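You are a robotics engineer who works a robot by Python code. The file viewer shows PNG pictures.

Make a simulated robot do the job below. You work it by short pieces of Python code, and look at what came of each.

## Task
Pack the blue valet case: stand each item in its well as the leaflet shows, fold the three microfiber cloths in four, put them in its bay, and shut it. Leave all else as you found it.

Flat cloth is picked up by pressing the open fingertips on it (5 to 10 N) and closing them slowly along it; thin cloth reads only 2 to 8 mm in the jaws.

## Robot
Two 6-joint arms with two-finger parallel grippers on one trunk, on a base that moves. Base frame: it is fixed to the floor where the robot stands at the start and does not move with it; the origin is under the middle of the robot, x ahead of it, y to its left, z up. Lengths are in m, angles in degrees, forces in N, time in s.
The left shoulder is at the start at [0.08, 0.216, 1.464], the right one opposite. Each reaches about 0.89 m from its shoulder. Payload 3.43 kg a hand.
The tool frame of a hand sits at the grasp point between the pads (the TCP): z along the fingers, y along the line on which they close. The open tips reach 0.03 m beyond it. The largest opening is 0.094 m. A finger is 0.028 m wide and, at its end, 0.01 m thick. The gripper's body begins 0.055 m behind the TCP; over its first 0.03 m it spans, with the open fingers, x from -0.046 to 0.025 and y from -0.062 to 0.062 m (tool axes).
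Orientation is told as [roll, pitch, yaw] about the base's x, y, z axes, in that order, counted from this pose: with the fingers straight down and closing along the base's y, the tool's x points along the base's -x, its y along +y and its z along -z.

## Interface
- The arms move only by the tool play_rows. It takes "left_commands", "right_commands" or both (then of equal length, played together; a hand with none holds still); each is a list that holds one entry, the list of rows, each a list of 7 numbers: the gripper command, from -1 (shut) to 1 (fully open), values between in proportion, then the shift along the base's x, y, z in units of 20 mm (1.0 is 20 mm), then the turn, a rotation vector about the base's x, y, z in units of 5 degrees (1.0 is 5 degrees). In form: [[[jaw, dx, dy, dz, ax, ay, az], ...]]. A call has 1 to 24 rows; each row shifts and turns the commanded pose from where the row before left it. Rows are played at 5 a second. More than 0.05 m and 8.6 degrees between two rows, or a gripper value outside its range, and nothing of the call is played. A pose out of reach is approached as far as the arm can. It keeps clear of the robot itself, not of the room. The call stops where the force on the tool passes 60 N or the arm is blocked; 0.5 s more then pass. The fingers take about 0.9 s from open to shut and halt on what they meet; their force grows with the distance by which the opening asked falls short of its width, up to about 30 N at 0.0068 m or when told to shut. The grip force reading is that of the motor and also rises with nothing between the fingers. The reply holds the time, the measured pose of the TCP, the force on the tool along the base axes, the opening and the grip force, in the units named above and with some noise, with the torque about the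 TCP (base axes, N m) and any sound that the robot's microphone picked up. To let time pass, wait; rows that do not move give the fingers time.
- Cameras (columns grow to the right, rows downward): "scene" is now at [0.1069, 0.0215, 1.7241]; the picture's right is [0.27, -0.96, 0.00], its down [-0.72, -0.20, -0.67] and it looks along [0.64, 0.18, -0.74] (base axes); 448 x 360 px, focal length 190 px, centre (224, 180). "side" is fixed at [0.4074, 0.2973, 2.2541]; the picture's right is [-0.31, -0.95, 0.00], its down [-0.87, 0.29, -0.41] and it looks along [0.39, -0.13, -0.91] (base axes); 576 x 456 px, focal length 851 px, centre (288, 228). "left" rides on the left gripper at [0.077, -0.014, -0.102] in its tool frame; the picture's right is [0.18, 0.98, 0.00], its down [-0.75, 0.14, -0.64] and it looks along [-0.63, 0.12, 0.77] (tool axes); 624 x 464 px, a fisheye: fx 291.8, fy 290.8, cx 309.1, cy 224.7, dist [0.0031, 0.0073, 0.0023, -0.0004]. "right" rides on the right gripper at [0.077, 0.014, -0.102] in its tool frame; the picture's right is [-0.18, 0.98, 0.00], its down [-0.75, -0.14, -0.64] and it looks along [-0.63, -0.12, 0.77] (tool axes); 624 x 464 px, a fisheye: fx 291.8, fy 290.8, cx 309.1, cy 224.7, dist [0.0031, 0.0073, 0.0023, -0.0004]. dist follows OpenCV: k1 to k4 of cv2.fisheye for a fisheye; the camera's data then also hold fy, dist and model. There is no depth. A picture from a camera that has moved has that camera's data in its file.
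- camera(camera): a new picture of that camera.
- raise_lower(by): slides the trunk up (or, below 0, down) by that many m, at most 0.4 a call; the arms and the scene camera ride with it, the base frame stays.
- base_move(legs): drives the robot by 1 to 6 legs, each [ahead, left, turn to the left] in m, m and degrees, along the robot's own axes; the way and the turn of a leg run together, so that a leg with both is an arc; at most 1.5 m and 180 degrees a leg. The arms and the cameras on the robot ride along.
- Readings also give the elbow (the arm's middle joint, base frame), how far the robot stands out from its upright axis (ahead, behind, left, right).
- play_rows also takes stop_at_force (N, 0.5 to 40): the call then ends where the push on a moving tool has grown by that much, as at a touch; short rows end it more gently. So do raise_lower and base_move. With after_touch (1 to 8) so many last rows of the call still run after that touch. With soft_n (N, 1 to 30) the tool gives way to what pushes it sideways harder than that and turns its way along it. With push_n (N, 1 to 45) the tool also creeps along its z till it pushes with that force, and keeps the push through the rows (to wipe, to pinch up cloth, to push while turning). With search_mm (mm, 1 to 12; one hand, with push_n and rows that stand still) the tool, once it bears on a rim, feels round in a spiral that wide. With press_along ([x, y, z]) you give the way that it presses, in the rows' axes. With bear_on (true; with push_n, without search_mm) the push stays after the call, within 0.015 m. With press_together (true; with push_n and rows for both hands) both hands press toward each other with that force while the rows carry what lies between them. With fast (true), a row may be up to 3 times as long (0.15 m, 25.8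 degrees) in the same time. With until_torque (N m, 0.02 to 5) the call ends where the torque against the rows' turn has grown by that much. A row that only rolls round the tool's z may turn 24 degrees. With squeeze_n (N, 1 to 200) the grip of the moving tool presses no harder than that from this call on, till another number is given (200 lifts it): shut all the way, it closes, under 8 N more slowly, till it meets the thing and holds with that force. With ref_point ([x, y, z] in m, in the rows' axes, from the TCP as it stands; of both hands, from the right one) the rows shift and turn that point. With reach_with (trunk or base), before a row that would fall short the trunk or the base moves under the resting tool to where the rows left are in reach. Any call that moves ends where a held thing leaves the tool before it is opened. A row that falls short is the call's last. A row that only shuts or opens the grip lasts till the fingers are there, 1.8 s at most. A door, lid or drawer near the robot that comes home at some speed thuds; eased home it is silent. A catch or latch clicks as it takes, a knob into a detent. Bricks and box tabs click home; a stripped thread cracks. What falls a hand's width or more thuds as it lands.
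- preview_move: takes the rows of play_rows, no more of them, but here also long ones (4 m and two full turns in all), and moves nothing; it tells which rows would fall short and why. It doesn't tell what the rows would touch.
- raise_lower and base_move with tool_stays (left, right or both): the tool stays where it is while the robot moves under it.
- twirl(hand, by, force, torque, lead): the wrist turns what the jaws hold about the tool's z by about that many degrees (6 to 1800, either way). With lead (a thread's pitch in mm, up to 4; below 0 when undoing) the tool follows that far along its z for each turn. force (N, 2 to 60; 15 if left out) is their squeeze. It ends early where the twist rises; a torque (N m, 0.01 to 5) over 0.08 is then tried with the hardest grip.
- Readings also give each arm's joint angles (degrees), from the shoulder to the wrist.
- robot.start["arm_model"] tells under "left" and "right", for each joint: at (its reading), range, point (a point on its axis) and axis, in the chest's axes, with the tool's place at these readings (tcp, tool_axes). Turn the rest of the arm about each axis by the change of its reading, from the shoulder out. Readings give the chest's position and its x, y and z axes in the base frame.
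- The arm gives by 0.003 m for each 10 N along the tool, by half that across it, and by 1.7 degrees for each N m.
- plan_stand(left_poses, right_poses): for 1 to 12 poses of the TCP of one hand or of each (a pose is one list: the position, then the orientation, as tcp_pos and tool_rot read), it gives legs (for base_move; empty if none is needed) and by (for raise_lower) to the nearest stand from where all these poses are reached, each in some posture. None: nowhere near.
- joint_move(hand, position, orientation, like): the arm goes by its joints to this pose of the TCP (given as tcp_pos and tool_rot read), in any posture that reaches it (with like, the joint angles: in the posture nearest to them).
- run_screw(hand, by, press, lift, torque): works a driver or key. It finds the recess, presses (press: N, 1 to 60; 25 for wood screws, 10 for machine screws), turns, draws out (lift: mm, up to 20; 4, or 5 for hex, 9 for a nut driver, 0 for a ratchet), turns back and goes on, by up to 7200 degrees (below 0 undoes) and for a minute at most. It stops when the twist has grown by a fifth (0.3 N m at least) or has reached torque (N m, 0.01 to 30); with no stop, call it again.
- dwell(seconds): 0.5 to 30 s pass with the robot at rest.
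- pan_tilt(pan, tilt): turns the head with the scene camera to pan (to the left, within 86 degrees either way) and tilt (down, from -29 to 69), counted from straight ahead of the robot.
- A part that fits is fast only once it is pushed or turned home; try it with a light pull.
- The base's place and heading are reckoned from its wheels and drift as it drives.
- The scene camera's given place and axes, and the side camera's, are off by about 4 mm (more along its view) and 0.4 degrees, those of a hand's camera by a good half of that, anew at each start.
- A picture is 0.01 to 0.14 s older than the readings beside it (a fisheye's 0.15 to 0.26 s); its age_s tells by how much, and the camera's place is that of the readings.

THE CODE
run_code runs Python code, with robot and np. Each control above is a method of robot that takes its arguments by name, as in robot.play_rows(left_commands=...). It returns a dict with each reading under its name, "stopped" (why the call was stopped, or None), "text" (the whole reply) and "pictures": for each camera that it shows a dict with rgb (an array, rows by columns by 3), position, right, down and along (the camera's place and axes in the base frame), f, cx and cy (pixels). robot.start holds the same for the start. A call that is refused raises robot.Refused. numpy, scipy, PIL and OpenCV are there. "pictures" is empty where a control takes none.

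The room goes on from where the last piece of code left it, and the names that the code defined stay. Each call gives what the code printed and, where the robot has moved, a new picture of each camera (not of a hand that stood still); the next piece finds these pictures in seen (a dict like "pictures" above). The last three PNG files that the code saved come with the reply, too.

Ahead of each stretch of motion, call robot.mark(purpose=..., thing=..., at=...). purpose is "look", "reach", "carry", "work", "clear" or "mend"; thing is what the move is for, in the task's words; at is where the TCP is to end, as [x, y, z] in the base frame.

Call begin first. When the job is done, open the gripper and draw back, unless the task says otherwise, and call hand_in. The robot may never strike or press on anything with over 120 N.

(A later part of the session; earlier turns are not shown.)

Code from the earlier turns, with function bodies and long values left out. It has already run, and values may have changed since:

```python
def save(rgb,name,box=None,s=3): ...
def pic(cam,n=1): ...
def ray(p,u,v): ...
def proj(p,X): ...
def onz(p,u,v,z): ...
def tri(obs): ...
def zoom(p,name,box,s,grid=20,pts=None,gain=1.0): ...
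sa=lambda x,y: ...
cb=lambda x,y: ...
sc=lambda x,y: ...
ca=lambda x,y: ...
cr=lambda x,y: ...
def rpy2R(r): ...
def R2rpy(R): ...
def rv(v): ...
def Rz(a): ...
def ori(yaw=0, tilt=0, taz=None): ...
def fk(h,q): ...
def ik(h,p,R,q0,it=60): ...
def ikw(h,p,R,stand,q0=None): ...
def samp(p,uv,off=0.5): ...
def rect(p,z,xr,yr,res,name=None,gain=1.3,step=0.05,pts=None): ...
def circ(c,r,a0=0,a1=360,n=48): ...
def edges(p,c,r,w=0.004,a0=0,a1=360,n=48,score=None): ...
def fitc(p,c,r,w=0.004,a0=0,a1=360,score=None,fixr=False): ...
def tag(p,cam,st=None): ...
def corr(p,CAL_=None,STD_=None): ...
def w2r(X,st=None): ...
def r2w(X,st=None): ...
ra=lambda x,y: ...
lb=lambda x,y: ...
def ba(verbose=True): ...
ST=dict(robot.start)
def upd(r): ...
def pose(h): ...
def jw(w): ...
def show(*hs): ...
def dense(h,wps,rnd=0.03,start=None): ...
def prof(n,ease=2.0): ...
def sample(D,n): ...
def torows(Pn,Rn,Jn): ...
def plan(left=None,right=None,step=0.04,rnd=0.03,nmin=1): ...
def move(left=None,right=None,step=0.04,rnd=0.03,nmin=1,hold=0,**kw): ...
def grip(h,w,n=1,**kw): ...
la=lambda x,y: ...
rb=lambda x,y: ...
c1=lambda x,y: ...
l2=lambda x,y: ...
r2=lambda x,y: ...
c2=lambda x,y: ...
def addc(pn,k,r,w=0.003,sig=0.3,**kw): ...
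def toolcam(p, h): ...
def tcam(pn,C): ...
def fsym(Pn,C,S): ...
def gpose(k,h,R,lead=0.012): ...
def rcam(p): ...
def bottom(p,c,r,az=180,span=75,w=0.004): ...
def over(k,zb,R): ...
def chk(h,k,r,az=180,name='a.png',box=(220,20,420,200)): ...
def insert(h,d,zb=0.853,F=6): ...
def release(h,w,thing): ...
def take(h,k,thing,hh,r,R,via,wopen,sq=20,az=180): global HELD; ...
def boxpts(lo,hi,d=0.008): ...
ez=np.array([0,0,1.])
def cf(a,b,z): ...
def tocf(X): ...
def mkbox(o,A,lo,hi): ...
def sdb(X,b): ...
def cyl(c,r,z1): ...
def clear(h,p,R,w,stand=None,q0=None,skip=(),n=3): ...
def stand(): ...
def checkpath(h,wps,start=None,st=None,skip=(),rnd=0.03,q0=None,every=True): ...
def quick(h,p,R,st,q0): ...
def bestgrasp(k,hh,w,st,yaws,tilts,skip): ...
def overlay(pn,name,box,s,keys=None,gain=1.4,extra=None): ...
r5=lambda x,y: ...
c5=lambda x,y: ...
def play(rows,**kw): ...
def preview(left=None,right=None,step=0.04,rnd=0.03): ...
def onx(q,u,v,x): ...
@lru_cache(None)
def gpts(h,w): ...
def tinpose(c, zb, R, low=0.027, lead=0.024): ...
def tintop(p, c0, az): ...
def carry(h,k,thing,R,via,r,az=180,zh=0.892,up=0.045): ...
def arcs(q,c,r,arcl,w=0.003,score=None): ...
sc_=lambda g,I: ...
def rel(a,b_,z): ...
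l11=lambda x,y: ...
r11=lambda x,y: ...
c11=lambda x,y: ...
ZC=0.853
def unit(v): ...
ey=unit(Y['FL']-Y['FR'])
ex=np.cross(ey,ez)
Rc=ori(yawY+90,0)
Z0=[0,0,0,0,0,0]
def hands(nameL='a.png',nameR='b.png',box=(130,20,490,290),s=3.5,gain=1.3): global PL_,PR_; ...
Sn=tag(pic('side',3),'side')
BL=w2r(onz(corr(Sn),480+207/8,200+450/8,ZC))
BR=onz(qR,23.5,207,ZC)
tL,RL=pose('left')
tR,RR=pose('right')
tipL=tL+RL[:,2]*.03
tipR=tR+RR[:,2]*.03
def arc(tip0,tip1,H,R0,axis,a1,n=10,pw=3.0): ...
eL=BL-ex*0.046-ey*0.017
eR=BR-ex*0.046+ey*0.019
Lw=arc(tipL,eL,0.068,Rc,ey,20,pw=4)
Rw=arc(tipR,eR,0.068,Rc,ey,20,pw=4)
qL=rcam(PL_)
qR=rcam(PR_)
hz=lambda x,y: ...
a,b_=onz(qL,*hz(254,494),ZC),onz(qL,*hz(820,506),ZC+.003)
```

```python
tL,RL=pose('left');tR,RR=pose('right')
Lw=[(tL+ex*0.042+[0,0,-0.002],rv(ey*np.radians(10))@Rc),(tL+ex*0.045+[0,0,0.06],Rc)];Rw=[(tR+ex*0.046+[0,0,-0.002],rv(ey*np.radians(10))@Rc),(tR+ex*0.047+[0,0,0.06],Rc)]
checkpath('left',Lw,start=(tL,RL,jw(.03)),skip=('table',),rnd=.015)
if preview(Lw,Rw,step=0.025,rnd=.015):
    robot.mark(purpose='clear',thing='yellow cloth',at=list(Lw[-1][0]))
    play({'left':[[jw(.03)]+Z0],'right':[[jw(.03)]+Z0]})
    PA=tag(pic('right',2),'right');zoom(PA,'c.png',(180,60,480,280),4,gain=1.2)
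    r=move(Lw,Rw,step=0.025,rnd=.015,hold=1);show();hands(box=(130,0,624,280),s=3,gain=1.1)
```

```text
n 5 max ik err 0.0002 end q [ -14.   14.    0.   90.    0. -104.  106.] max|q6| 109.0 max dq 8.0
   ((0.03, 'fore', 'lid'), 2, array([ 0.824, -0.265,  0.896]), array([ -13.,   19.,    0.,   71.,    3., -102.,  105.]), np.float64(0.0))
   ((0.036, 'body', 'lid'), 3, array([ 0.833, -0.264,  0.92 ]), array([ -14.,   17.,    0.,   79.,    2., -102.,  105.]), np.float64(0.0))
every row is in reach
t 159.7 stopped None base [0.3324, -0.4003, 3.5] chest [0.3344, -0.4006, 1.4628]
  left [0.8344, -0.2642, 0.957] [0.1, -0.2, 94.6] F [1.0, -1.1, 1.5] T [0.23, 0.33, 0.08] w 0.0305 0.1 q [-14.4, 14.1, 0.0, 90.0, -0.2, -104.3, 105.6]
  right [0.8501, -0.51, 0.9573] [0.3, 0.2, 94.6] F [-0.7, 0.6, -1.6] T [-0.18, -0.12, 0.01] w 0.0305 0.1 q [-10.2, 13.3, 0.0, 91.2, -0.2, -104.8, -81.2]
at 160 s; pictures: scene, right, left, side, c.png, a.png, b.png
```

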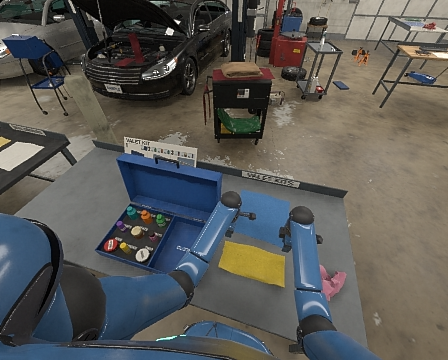

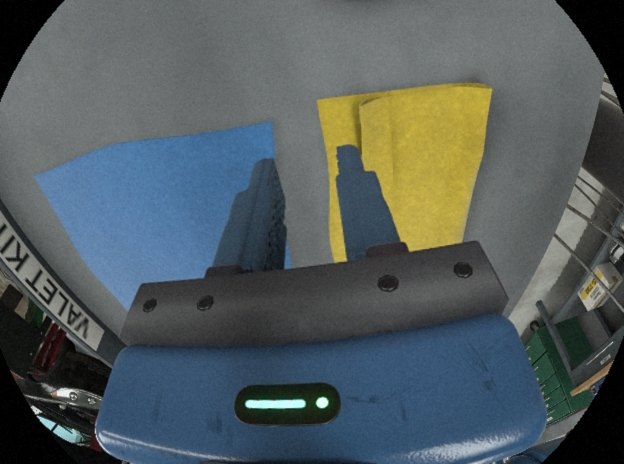

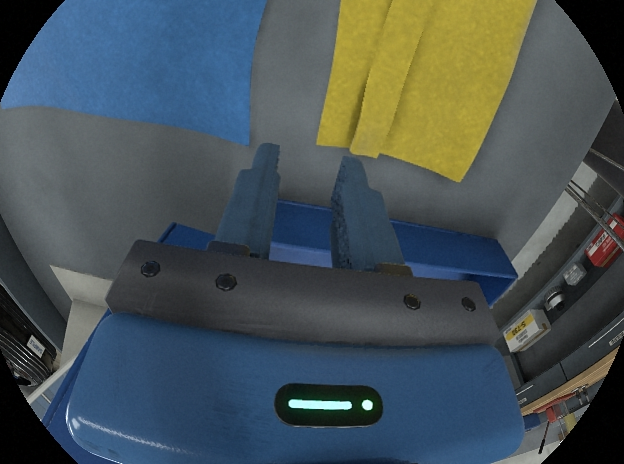

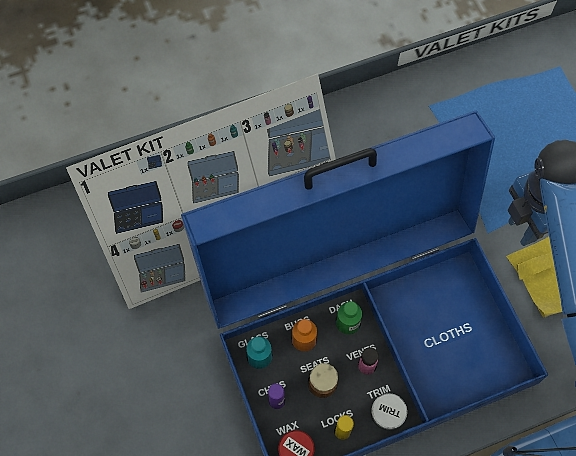

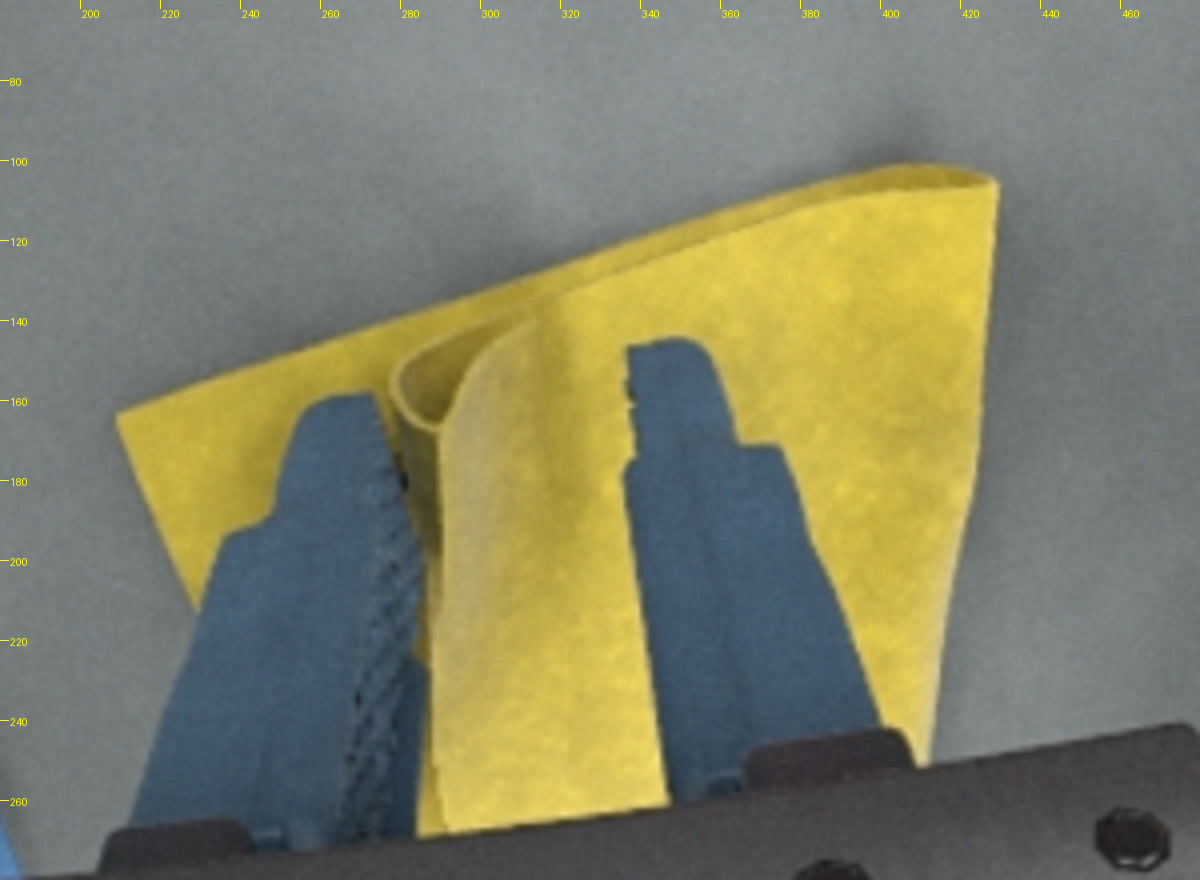

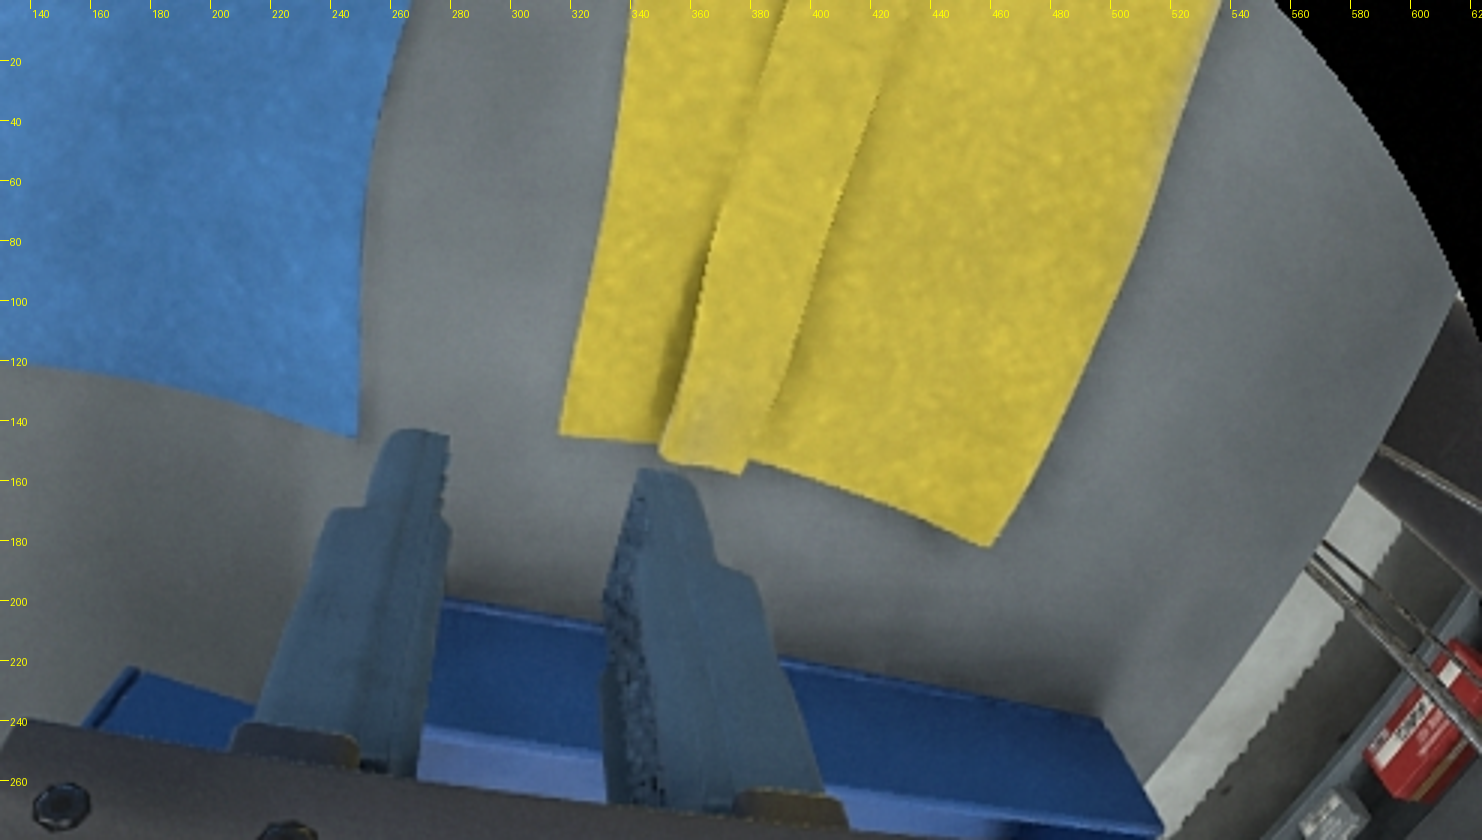

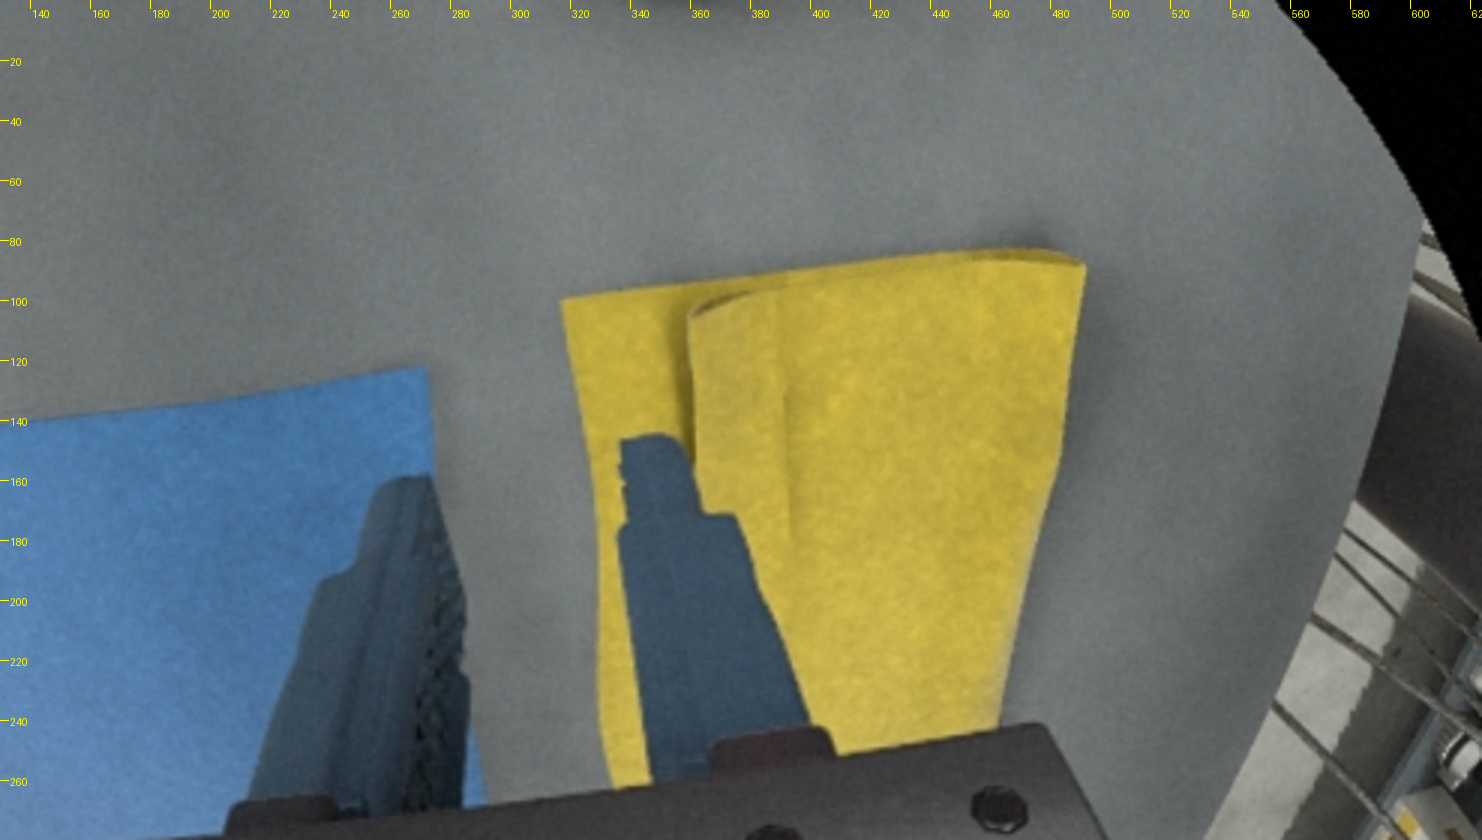

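```python
qL=rcam(PL_);qR=rcam(PR_);hz=lambda x,y:(130+x/3,y/3)
HL=[onz(qL,*hz(*u),ZC+.003) for u in((742,474),(812,290),(880,90))];HR=[onz(qR,*hz(*u),ZC+.003) for u in((787,290),(789,420),(791,540))]
print(HL,HR,'crease',onz(qL,*hz(660,452),ZC+.004),onz(qL,*hz(712,220),ZC+.004),onz(qR,*hz(689,316),ZC+.004),onz(qR,*hz(694,450),ZC+.004))
def onedge(H,y):
    H=np.array(H);k=np.polyfit(H[:,1],H[:,0],1);return np.array([np.polyval(k,y),y,0.887])
mL=onedge(HL,-0.295)-ex*0.003;mR=onedge(HR,-0.485)-ex*0.003;print(mL,mR)
robot.mark(purpose='mend',thing='yellow cloth, turned-back hem',at=list(mL))
move([(mL+[0,0,.03],Rc,jw(.013)),(mL,Rc)],[(mR+[0,0,.03],Rc,jw(.013)),(mR,Rc)],step=0.03,rnd=.015)
r=play({h:[[jw(.013)]+Z0]*5 for h in('left','right')},push_n=5);show();hands(box=(180,40,480,260),s=4,gain=1.1)
```

```text
[array([ 0.7742, -0.2528,  0.856 ]), array([ 0.7763, -0.3058,  0.856 ]), array([ 0.7792, -0.3579,  0.856 ])] [array([ 0.7872, -0.5294,  0.856 ]), array([ 0.7859, -0.4942,  0.856 ]), array([ 0.7835, -0.4572,  0.856 ])] crease [ 0.7976 -0.2528  0.857 ] [ 0.8056 -0.314   0.857 ] [ 0.8117 -0.524   0.857 ] [ 0.8113 -0.4876  0.857 ]
[ 0.7731 -0.2952  0.887 ] [ 0.7821 -0.4852  0.887 ]
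t 162.8 stopped None base [0.3323, -0.4003, 3.5] chest [0.3336, -0.4008, 1.4629]
  left [0.7735, -0.2955, 0.8824] [-0.2, 0.2, 94.6] F [-0.2, -1.2, 5.2] T [0.22, 0.03, 0.14] w 0.0135 0.0 q [-20.4, 5.2, 0.0, 88.2, 0.1, -93.1, 111.6]
  right [0.7814, -0.485, 0.8829] [-0.1, 0.2, 94.6] F [-0.9, -0.3, 4.3] T [0.02, -0.18, 0.22] w 0.0135 0.6 q [-16.4, 3.2, 0.0, 90.7, -0.2, -93.8, -74.9]
at 163 s; pictures: scene, right, left, side, a.png, b.png
```

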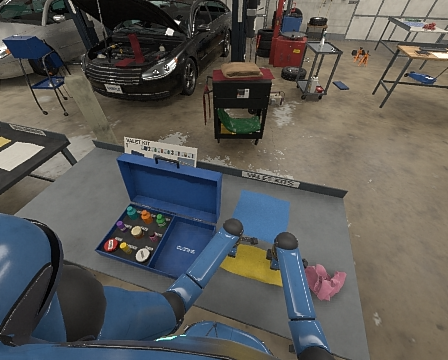

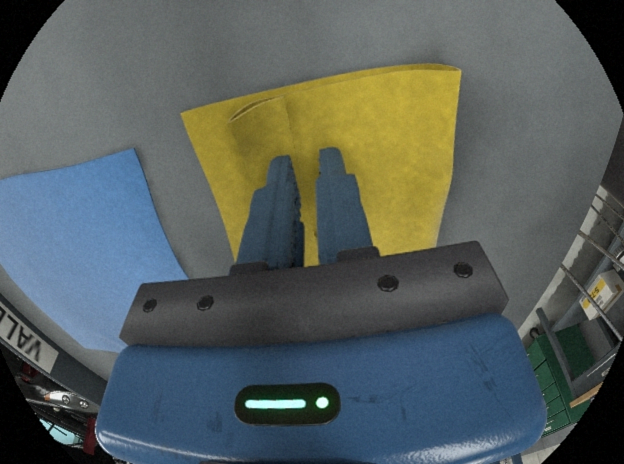

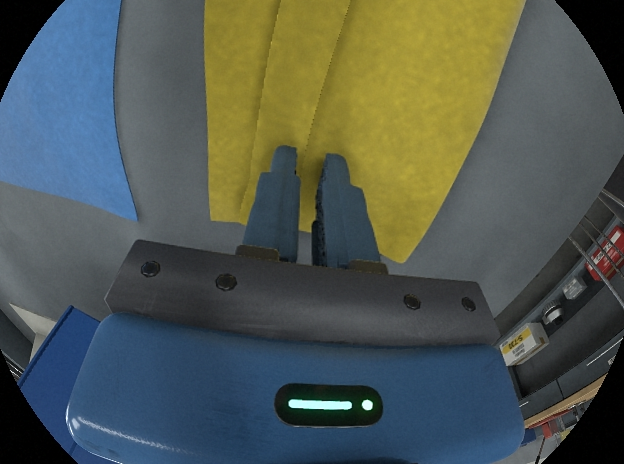

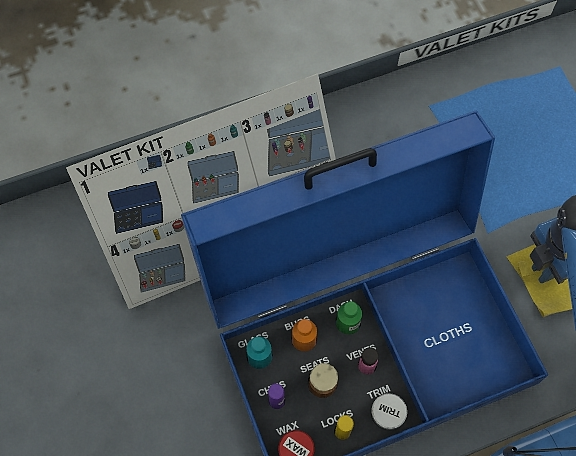

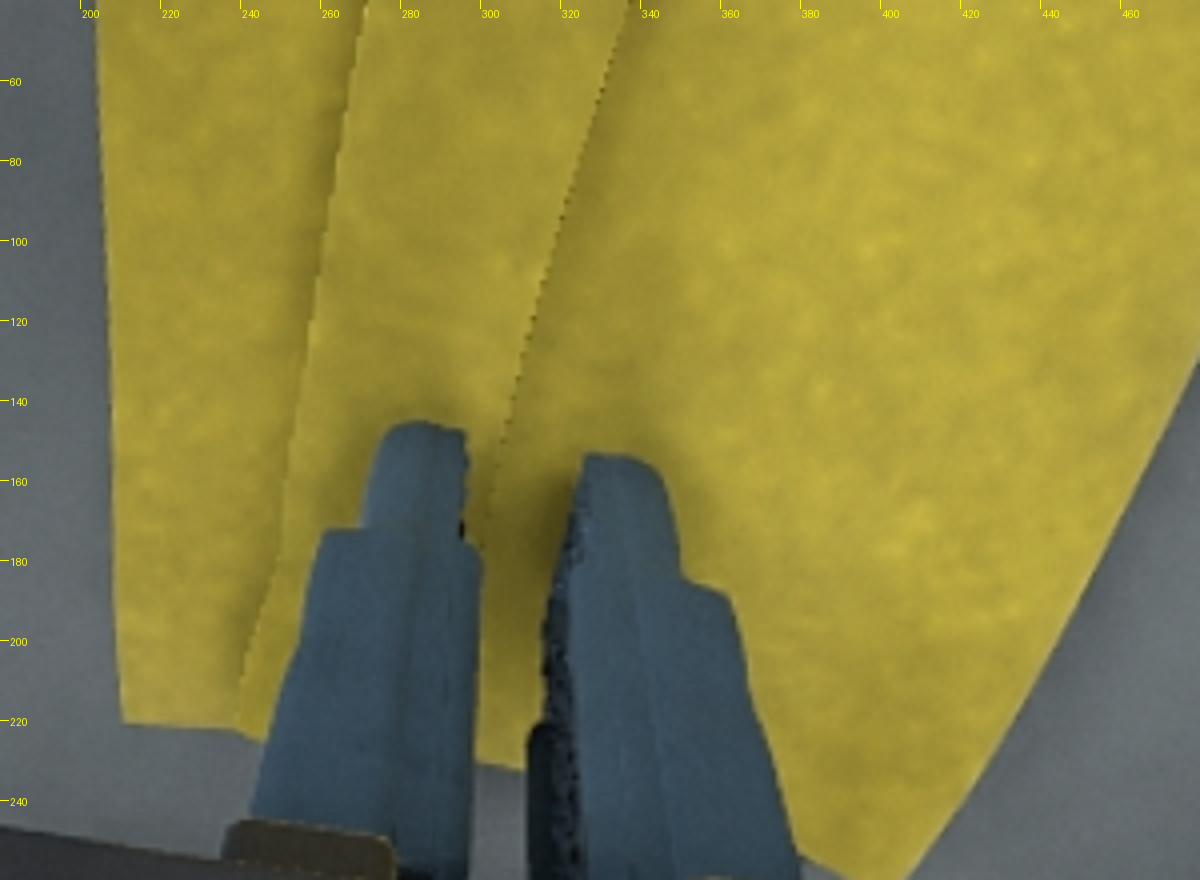

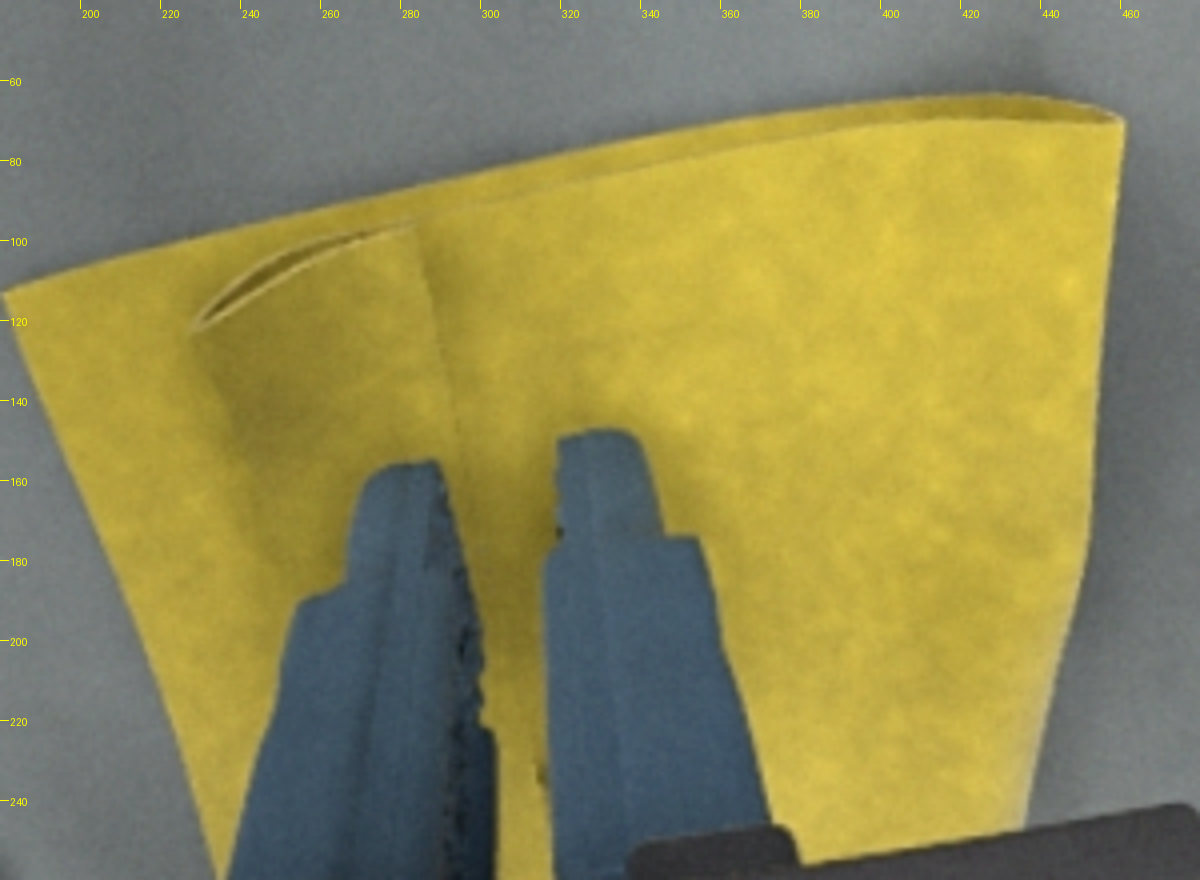

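```python
rows=[[jw(.013+.008*(i+1)),*map(float,ex*.004/.02),0,0,0] for i in range(6)]
r=play({'left':rows,'right':rows},push_n=5);show();hands(box=(130,20,500,270),s=3.6,gain=1.1)
```

```text
t 164.4 stopped None base [0.3323, -0.4003, 3.5] chest [0.3328, -0.4007, 1.4628]
  left [0.7964, -0.2935, 0.8821] [-0.4, 0.0, 94.6] F [-0.7, -1.9, 4.5] T [0.23, -0.05, 0.04] w 0.0602 0.0 q [-19.3, 8.7, 0.0, 83.7, -0.1, -92.1, 110.6]
  right [0.8049, -0.483, 0.8824] [-0.4, -0.1, 94.7] F [-2.9, -1.2, 5.3] T [0.08, -0.32, 0.16] w 0.0602 0.0 q [-15.3, 6.8, 0.0, 86.2, 0.0, -92.6, -76.0]
at 165 s; pictures: scene, right, left, side, a.png, b.png
```

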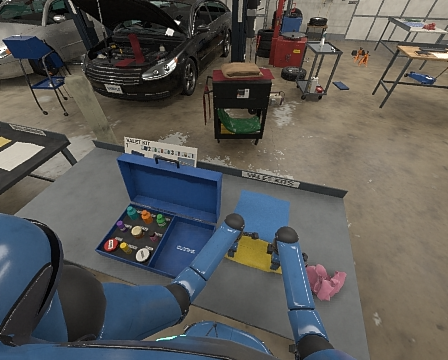

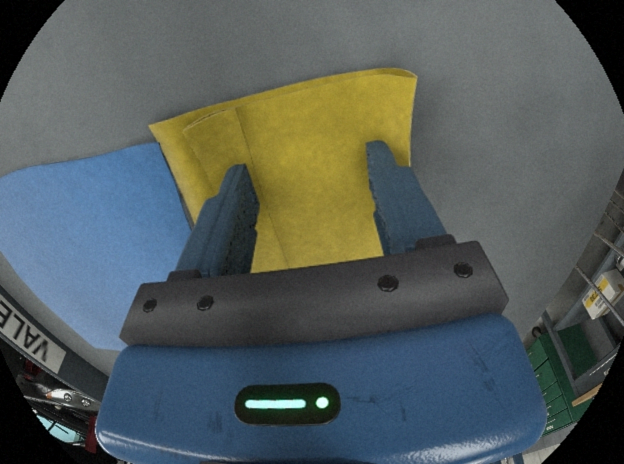

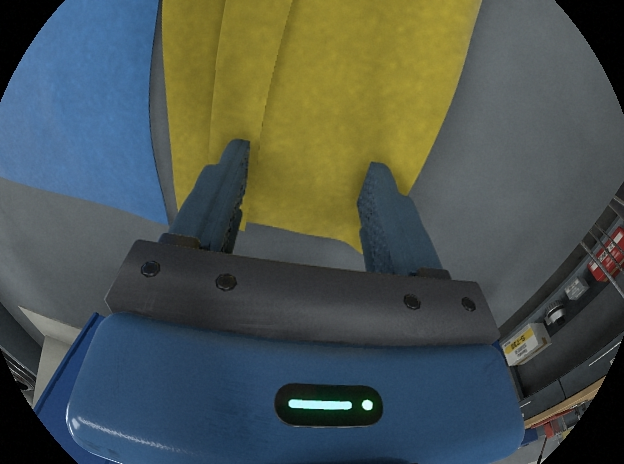

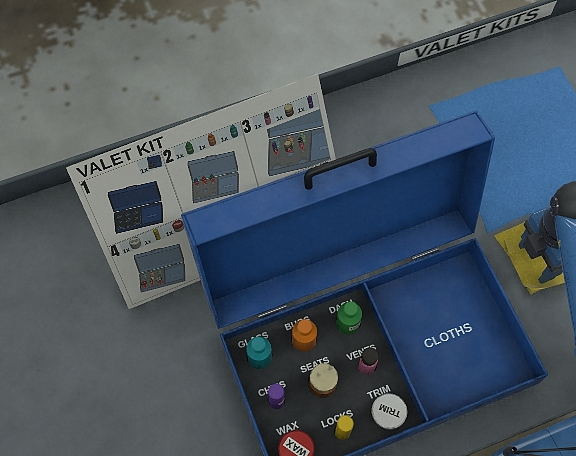

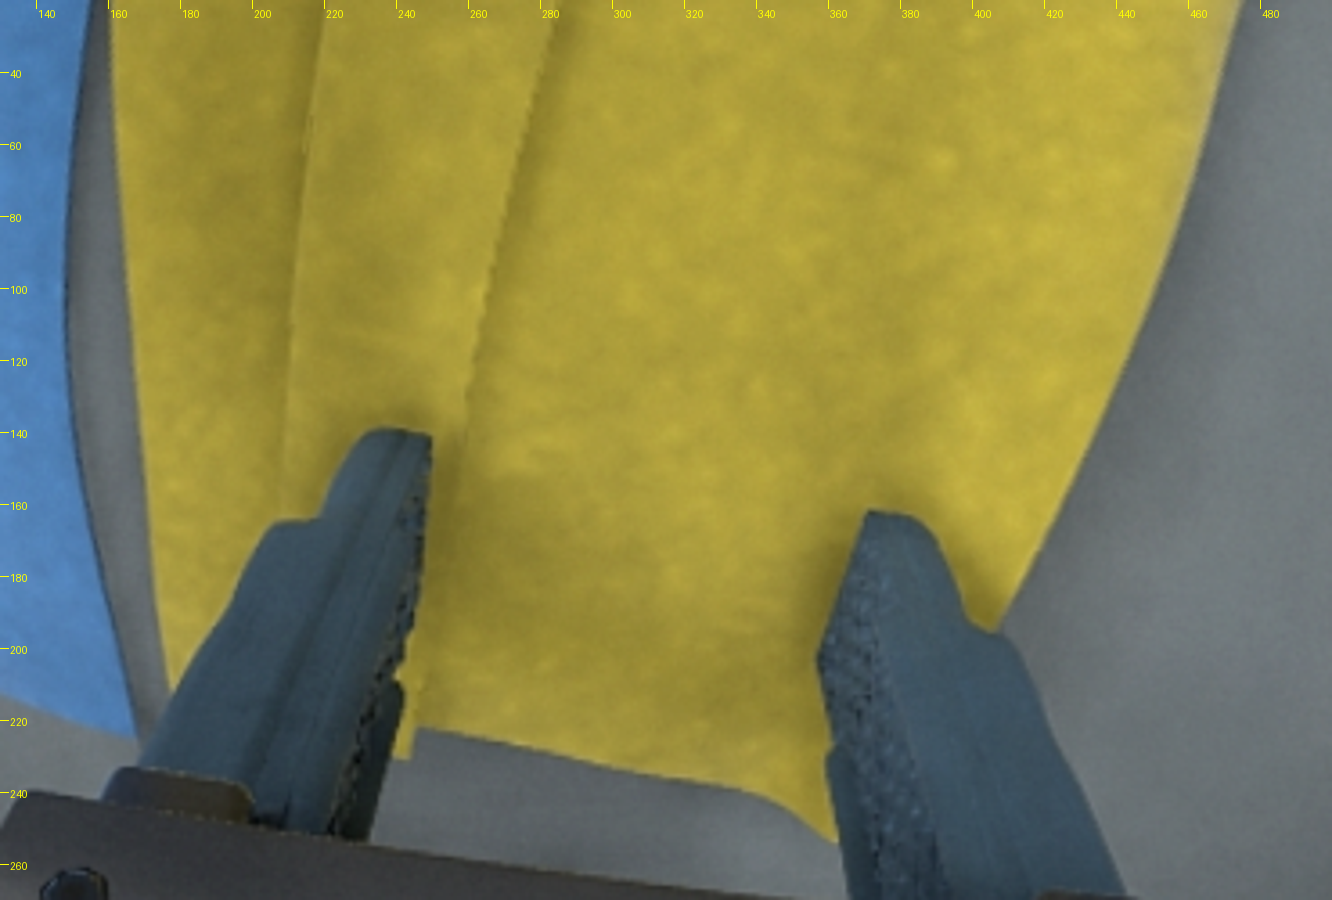

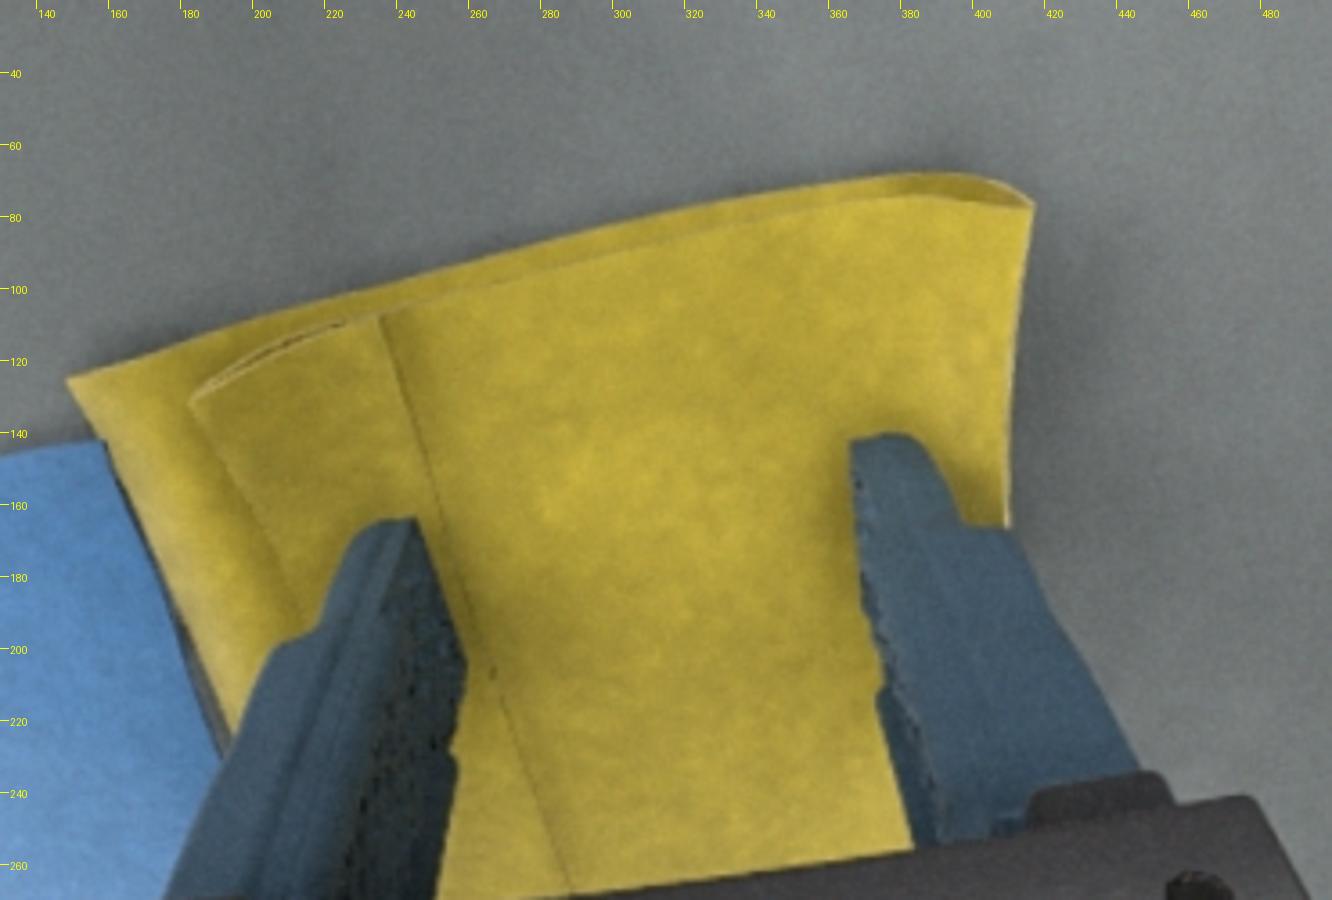

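```python
qL=rcam(PL_);qR=rcam(PR_);hz=lambda x,y:(130+x/3.6,20+y/3.6)
CL=[onz(qL,*hz(*u),ZC+.003) for u in((1240,2),(1130,355),(1000,622))];CR=[onz(qR,*hz(*u),ZC+.003) for u in((1034,203),(1016,350),(1008,525))]
print(CL,CR,onz(qL,*hz(835,840),ZC),onz(qL,*hz(500,740),ZC))
ZP=0.885
def pinch(hs,w=0.04,F=7,n=5):
    r=play({h:[[jw(w)]+Z0]*n for h in hs},push_n=F,squeeze_n=200);show(*hs)
    r=play({h:[[jw(x)]+Z0 for x in np.linspace(w,0.014,3)[1:]]+[[-1]+Z0] for h in hs},push_n=F);show(*hs)
mL=onedge(CL,-0.277)+ex*0.031;mR=onedge(CR,-0.503)+ex*0.031;mL[2]=mR[2]=ZP;print(mL,mR)
tL,_=pose('left');tR,_=pose('right')
robot.mark(purpose='mend',thing='yellow cloth, turned-back hem',at=list(mL))
move([(tL+[0,0,.018],Rc),(mL+[0,0,.018],Rc,jw(.04)),(mL,Rc)],[(tR+[0,0,.018],Rc),(mR+[0,0,.018],Rc,jw(.04)),(mR,Rc)],step=0.016,rnd=.008);show();hands(box=(130,20,500,270),s=3.6,gain=1.1)
```

```text
[array([ 0.7475, -0.3955,  0.856 ]), array([ 0.7414, -0.345 ,  0.856 ]), array([ 0.7405, -0.2991,  0.856 ])] [array([ 0.7511, -0.5331,  0.856 ]), array([ 0.7527, -0.5128,  0.856 ]), array([ 0.7519, -0.4858,  0.856 ])] [ 0.7464 -0.2454  0.853 ] [ 0.8093 -0.2526  0.853 ]
[ 0.7689 -0.2745  0.885 ] [ 0.7829 -0.5005  0.885 ]
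t 166.2 stopped None base [0.3324, -0.4003, 3.5] chest [0.334, -0.4007, 1.4627]
  left [0.7695, -0.2743, 0.8833] [0.3, 0.2, 94.6] F [0.0, 0.2, -0.4] T [0.01, 0.12, 0.08] w 0.0403 0.1 q [-17.4, 3.9, 0.0, 90.0, 0.3, -94.1, 108.8]
  right [0.7839, -0.5002, 0.8835] [0.2, 0.1, 94.7] F [-0.4, -1.2, 0.8] T [0.07, -0.14, 0.22] w 0.0398 0.0 q [-13.9, 2.9, 0.0, 91.1, 0.0, -94.3, -77.4]
at 166 s; pictures: scene, right, left, side, a.png, b.png
```

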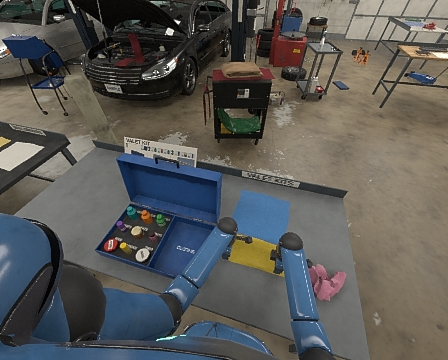

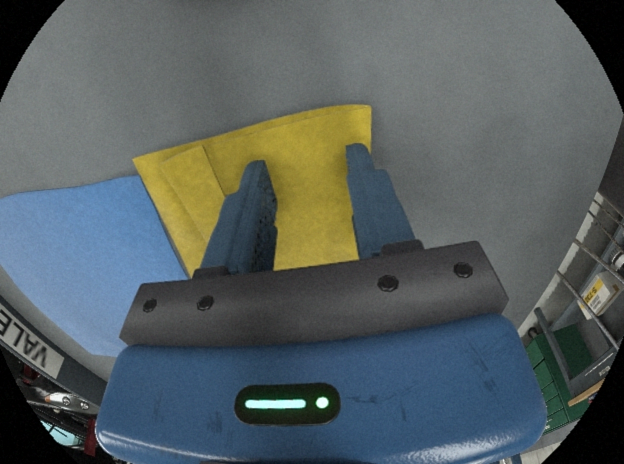

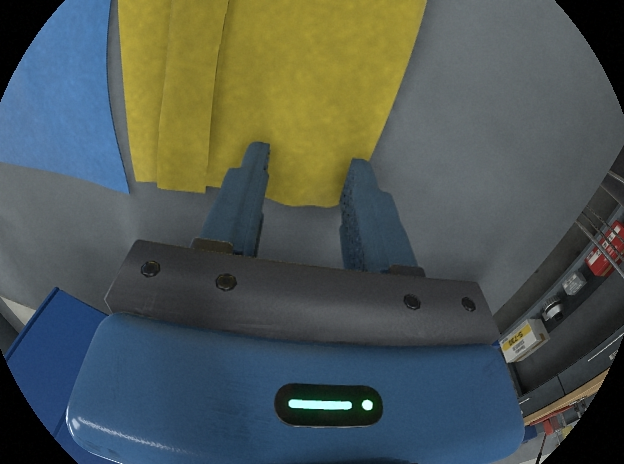

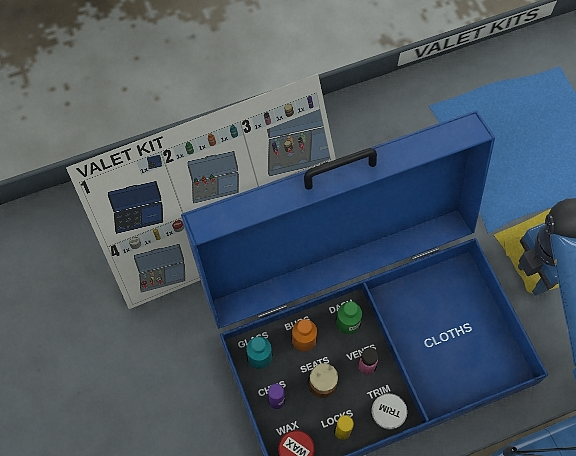

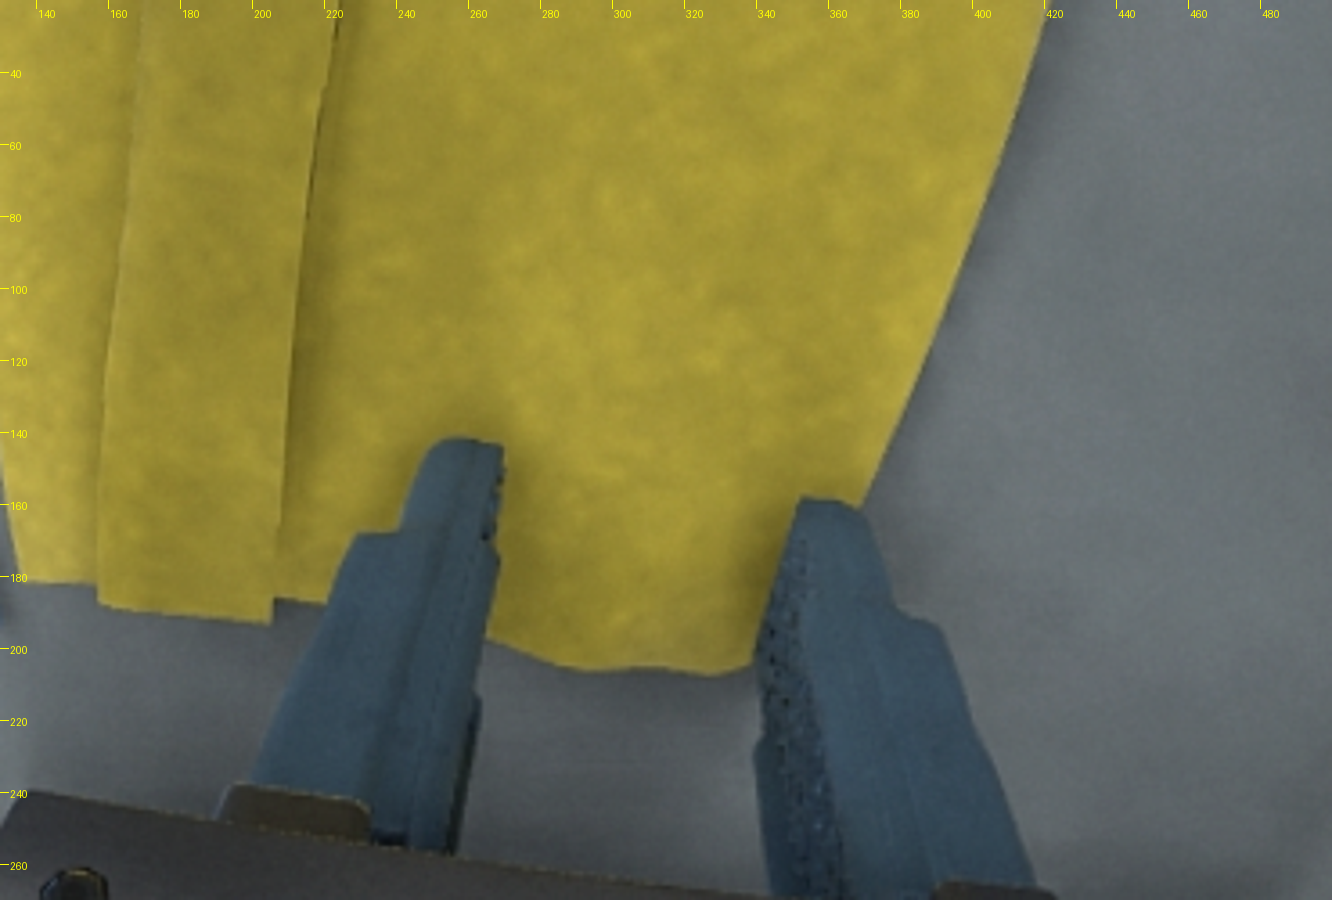

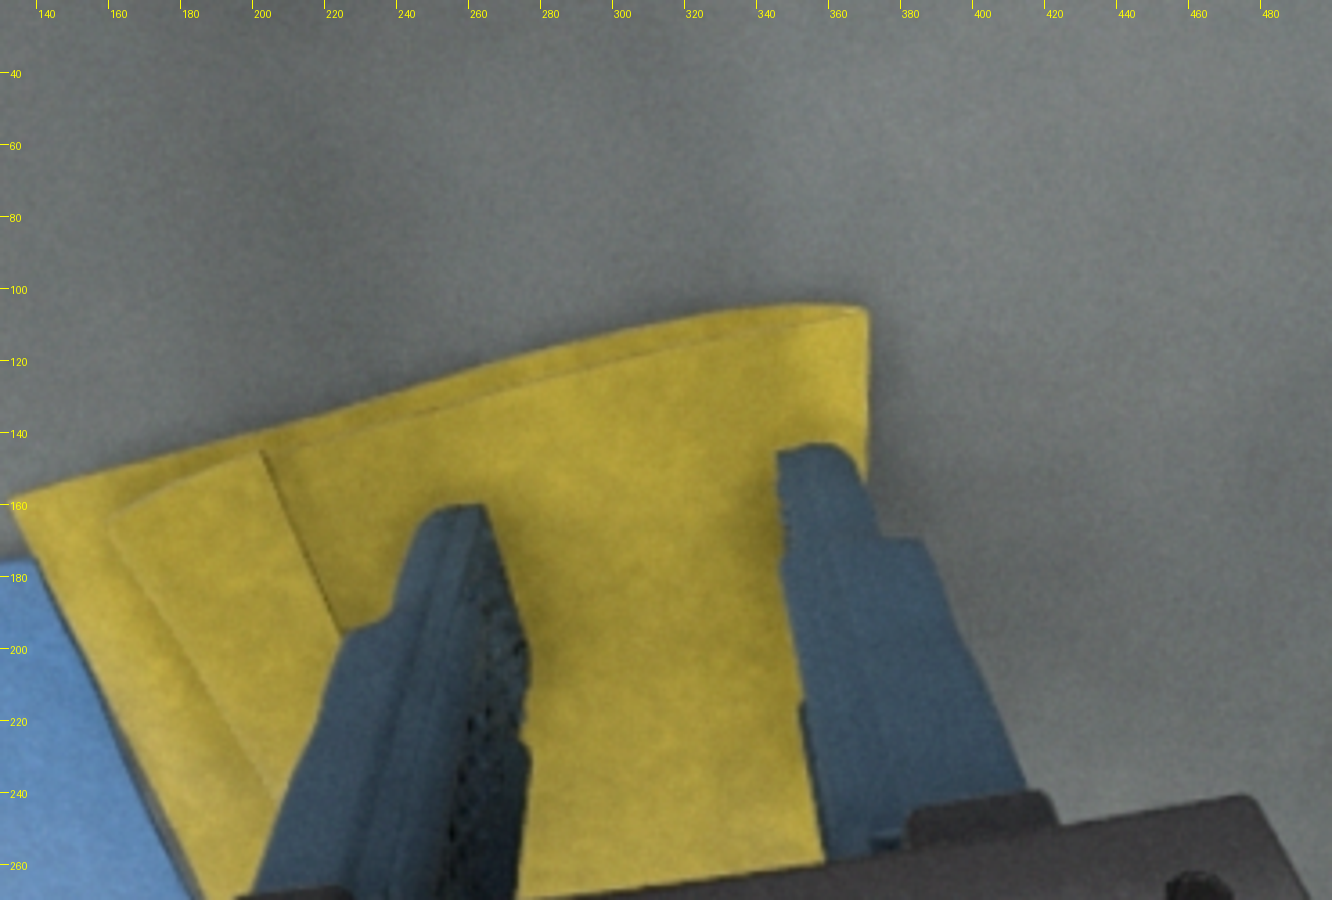

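```python
pinch(('left','right'),n=4)
tL,_=pose('left');tR,_=pose('right');Rf=rv(-ey*np.radians(12))@Rc
Lw=[(tL+[0,0,.05],Rc),(tL+[0,0,.12]-ex*.005,Rf)];Rw=[(tR+[0,0,.05],Rc),(tR+[0,0,.12]-ex*.005,Rf)]
if min(ST['left_finger_force'],ST['right_finger_force'])>15 and preview(Lw,Rw):
    move(Lw,Rw,step=0.03,hold=2);show()
hands(box=(130,20,500,270),s=3.6,gain=1.1)
```

```text
t 167.1 stopped None base [0.3323, -0.4003, 3.5] chest [0.3327, -0.4007, 1.4629]
  left [0.7696, -0.2743, 0.8821] [0.2, 0.1, 94.7] F [0.4, 0.3, 7.0] T [0.16, 0.16, 0.2] w 0.0403 0.1 q [-17.5, 4.0, 0.0, 89.6, 0.2, -93.7, 108.8]
  right [0.7833, -0.5003, 0.8821] [0.0, 0.2, 94.6] F [-1.4, -1.1, 7.8] T [-0.03, -0.13, 0.09] w 0.0398 0.0 q [-14.0, 2.9, 0.0, 90.8, -0.1, -93.8, -77.3]
t 174.4 stopped None base [0.3323, -0.4003, 3.5] chest [0.3325, -0.4011, 1.4628]
  left [0.7694, -0.2749, 0.8824] [0.2, 0.2, 94.6] F [2.6, -1.3, 5.6] T [0.08, 0.27, 0.13] w 0.0025 29.9 q [-17.5, 4.0, 0.0, 89.6, 0.3, -93.8, 108.8]
  right [0.783, -0.5002, 0.8822] [-0.1, 0.2, 94.6] F [-0.8, 0.0, 7.8] T [-0.12, -0.06, 0.08] w 0.004 3.7 q [-14.0, 2.8, 0.0, 91.0, -0.2, -93.7, -77.2]
at 174 s; pictures: scene, right, left, side, a.png, b.png
```

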